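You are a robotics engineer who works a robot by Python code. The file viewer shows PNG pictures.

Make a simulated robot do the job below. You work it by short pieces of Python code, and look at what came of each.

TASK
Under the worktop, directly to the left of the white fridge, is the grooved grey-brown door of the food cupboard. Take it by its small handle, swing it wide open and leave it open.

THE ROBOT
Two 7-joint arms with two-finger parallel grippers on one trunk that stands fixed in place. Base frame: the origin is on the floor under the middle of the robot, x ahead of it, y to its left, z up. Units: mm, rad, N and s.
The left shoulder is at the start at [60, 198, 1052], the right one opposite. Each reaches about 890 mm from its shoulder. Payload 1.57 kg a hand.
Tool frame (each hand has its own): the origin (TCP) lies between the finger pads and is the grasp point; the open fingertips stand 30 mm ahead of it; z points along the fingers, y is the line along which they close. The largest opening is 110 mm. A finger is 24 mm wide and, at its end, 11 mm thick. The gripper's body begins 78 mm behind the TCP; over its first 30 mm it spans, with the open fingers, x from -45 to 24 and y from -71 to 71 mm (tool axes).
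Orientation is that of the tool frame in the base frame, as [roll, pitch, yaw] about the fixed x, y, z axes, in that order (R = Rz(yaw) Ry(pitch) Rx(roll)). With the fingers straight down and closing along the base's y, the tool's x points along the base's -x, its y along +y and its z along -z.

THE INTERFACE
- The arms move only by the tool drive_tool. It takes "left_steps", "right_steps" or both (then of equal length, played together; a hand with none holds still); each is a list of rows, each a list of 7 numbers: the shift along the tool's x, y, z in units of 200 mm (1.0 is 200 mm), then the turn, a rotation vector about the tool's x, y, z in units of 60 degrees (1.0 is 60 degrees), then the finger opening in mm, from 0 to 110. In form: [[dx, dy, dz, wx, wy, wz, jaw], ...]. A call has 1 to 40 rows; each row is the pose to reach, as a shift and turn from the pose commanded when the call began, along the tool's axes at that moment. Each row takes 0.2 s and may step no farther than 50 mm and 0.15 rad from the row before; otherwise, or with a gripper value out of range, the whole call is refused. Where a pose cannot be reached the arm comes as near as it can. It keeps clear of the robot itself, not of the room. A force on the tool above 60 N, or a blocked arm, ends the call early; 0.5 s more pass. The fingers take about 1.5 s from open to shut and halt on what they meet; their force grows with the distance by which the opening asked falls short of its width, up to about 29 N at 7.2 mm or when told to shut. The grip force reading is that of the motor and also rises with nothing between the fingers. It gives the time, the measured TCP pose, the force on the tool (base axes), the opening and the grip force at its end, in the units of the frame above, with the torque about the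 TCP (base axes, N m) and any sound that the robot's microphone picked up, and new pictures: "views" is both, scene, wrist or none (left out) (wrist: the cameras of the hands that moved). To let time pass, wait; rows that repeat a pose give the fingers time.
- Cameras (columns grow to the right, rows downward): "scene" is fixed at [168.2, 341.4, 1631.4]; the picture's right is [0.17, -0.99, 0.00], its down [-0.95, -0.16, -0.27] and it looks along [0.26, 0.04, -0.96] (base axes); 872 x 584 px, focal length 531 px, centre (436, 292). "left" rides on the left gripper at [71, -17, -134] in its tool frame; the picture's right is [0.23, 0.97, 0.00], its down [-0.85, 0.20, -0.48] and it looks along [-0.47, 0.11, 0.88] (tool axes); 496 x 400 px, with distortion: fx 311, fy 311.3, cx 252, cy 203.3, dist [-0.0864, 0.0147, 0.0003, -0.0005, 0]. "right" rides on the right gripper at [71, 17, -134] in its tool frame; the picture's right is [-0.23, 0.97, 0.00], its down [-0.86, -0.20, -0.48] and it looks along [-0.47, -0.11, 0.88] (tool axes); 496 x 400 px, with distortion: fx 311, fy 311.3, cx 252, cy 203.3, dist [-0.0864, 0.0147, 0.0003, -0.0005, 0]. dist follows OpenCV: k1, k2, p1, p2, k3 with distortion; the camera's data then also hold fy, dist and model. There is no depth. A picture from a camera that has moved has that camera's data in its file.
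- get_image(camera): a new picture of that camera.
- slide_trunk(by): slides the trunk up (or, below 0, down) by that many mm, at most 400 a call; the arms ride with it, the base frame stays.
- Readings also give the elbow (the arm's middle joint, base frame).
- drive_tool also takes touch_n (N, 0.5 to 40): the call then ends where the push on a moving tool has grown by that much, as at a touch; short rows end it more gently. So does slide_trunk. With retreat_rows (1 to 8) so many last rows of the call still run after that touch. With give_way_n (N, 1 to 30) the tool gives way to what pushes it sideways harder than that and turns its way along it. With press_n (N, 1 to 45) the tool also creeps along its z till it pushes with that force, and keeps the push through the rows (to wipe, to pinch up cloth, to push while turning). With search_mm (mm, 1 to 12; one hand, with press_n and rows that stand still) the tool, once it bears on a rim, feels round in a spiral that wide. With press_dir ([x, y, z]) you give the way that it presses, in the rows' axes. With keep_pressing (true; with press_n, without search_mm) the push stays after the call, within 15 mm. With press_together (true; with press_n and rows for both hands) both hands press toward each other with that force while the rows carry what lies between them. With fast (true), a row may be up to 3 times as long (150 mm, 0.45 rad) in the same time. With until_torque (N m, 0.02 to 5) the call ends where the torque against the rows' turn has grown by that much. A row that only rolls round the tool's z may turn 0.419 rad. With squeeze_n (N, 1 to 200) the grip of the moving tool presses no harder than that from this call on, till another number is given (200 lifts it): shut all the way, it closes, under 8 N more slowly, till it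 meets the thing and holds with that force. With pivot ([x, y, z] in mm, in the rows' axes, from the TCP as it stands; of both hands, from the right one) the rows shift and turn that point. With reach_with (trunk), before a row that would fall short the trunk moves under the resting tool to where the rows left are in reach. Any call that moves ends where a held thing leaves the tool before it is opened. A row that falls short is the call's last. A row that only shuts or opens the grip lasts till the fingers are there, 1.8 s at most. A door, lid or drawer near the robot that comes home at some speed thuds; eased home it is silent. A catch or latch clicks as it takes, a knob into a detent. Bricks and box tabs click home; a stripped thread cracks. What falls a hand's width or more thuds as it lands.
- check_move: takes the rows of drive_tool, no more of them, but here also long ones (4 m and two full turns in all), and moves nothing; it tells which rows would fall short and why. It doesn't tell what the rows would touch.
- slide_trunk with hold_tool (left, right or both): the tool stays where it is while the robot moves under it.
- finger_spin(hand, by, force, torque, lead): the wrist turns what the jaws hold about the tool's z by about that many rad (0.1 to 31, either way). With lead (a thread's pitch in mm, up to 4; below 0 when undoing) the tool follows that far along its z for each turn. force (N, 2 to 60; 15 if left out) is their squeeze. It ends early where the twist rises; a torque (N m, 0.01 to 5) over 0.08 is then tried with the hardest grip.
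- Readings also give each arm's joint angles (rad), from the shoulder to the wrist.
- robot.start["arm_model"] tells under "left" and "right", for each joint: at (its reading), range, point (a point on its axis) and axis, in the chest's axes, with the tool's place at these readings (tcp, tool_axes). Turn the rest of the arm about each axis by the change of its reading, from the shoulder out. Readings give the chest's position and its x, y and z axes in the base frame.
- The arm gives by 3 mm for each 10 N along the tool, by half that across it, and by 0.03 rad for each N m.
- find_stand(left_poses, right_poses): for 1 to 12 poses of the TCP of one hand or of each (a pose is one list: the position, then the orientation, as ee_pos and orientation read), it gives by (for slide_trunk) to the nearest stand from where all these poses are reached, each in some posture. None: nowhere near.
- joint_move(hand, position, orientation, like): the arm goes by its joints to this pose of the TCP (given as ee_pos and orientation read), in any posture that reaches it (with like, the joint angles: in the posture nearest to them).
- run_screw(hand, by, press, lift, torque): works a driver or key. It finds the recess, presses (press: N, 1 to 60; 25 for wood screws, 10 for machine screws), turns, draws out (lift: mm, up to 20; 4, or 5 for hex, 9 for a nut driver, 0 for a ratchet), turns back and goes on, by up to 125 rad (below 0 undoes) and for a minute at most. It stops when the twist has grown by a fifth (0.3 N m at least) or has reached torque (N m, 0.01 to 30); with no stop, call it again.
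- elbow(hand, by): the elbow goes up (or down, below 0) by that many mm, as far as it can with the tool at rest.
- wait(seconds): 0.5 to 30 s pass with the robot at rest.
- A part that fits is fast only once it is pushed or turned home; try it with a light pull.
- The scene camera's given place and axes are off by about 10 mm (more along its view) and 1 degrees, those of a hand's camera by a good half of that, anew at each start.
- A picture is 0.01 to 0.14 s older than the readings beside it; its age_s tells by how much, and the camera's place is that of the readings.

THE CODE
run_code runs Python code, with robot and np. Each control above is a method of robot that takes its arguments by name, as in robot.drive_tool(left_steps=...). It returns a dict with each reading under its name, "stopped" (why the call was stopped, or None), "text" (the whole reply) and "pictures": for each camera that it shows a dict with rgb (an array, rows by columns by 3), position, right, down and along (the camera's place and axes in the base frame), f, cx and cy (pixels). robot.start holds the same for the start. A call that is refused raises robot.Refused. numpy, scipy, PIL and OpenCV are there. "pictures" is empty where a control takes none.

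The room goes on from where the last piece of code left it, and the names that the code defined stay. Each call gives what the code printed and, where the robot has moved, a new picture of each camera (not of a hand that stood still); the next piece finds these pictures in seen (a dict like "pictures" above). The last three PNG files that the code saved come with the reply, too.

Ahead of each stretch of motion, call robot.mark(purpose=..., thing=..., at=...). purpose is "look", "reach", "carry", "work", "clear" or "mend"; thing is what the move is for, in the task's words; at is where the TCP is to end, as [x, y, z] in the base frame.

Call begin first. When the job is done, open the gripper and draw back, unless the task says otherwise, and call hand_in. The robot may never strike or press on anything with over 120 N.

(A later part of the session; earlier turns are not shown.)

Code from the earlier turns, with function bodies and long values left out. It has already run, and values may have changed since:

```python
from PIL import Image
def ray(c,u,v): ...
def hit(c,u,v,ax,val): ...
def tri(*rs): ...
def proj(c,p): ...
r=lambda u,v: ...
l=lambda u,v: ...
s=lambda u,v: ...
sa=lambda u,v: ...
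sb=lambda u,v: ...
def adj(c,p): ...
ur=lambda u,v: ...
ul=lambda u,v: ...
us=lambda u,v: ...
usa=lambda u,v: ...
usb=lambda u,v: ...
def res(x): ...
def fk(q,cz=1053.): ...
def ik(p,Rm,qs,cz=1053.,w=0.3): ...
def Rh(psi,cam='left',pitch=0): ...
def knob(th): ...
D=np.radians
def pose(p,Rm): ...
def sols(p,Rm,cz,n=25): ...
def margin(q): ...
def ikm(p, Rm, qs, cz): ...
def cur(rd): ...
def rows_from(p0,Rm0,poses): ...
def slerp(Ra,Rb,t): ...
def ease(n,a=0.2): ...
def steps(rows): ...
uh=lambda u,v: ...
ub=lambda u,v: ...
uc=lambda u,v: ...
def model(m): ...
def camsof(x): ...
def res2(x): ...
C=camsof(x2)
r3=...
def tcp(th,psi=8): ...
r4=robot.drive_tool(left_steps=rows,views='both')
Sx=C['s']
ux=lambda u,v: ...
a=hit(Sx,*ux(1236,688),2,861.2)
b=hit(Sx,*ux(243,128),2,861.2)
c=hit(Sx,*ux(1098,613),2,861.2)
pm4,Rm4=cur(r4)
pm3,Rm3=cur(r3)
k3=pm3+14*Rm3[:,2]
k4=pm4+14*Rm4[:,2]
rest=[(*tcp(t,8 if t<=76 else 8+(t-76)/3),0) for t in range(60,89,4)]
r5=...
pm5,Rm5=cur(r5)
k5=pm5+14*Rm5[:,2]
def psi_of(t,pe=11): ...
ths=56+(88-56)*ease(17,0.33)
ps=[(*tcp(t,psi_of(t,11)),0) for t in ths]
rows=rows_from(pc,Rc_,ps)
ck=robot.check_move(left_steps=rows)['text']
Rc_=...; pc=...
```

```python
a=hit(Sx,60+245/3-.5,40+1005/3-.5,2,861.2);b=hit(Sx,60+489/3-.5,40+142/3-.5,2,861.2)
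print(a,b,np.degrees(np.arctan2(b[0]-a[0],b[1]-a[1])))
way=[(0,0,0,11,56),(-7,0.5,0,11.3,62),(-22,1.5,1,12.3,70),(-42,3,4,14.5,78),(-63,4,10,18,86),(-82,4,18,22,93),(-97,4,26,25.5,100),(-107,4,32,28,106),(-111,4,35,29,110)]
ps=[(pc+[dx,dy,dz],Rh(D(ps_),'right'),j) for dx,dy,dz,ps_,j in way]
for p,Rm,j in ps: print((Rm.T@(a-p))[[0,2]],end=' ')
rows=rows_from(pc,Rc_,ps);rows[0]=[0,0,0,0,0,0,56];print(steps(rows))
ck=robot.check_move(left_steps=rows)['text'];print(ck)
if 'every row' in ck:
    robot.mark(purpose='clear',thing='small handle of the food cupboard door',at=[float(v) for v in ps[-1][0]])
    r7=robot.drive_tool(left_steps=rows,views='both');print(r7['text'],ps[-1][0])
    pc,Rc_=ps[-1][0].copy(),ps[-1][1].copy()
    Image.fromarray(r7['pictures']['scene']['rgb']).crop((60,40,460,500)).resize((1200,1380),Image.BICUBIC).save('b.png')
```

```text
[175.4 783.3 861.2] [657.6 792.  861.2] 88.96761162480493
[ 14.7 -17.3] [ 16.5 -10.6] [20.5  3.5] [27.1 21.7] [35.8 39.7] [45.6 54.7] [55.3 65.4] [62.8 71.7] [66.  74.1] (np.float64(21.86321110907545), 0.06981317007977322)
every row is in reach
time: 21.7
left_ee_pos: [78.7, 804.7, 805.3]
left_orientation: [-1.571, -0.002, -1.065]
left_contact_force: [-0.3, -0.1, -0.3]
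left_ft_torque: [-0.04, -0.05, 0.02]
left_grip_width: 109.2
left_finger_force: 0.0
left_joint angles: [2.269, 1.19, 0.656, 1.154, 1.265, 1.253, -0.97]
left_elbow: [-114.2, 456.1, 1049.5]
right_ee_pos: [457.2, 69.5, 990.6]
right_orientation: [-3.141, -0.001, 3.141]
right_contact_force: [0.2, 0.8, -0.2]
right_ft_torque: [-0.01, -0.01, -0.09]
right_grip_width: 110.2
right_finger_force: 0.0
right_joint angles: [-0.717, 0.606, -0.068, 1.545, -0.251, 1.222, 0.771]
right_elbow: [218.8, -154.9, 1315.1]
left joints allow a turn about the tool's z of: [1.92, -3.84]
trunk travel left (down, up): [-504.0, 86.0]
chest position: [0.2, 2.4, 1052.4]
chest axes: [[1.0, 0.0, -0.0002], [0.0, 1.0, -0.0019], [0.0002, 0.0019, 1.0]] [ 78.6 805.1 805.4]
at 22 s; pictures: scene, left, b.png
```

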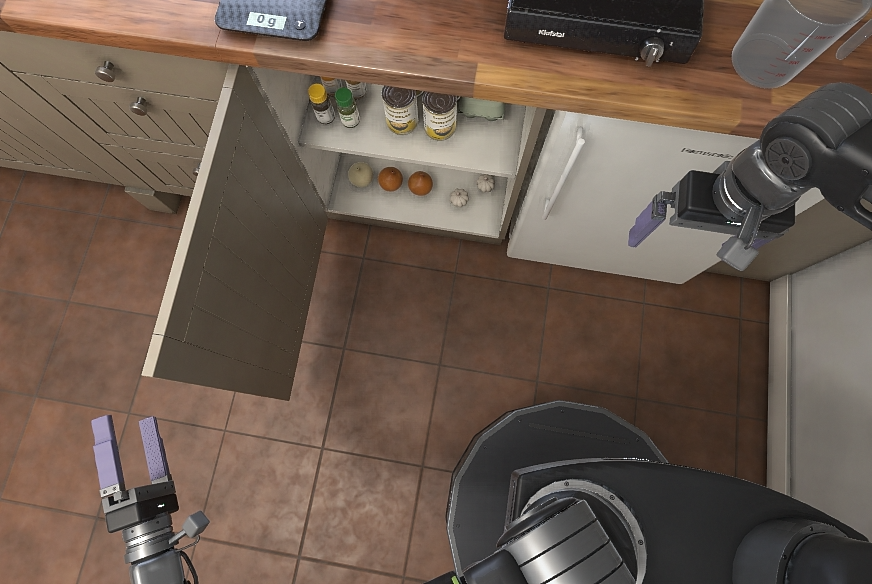

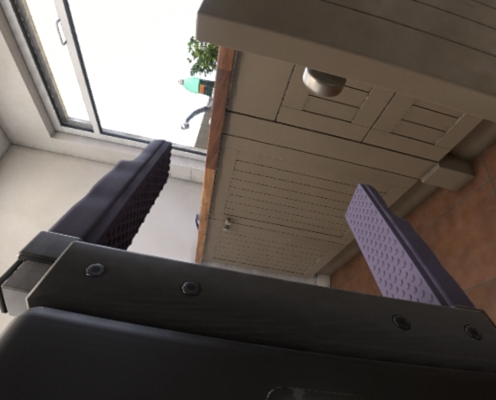

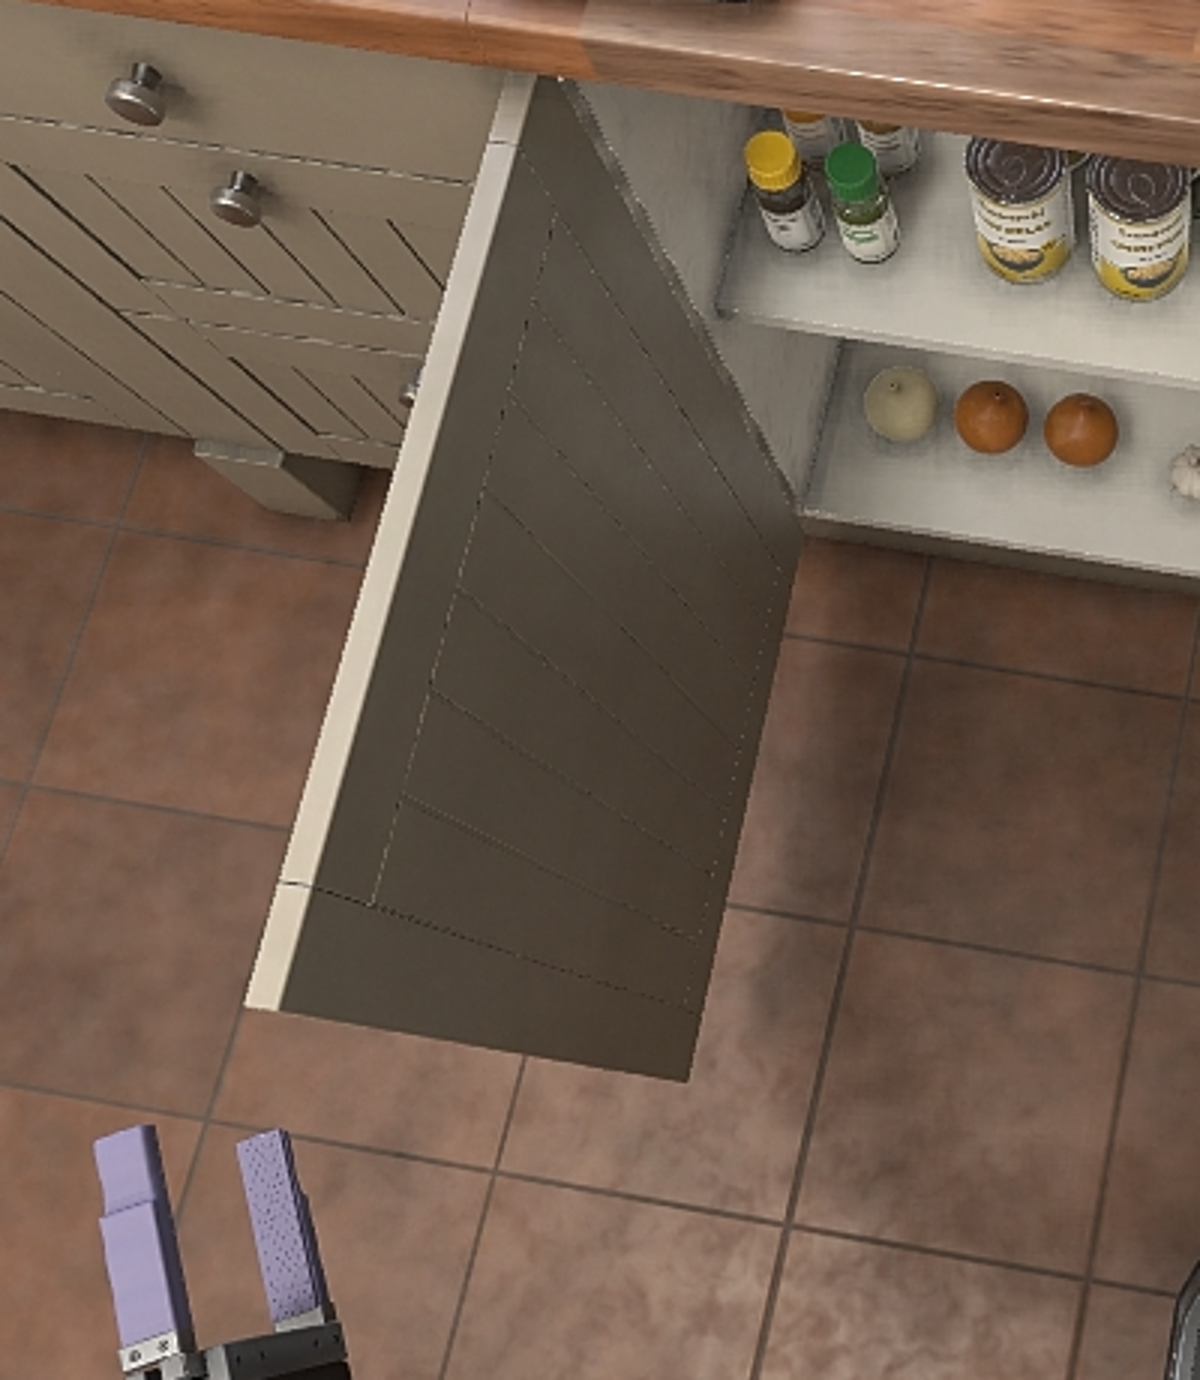

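Request:
hand_in()

```text
Handed in.
```

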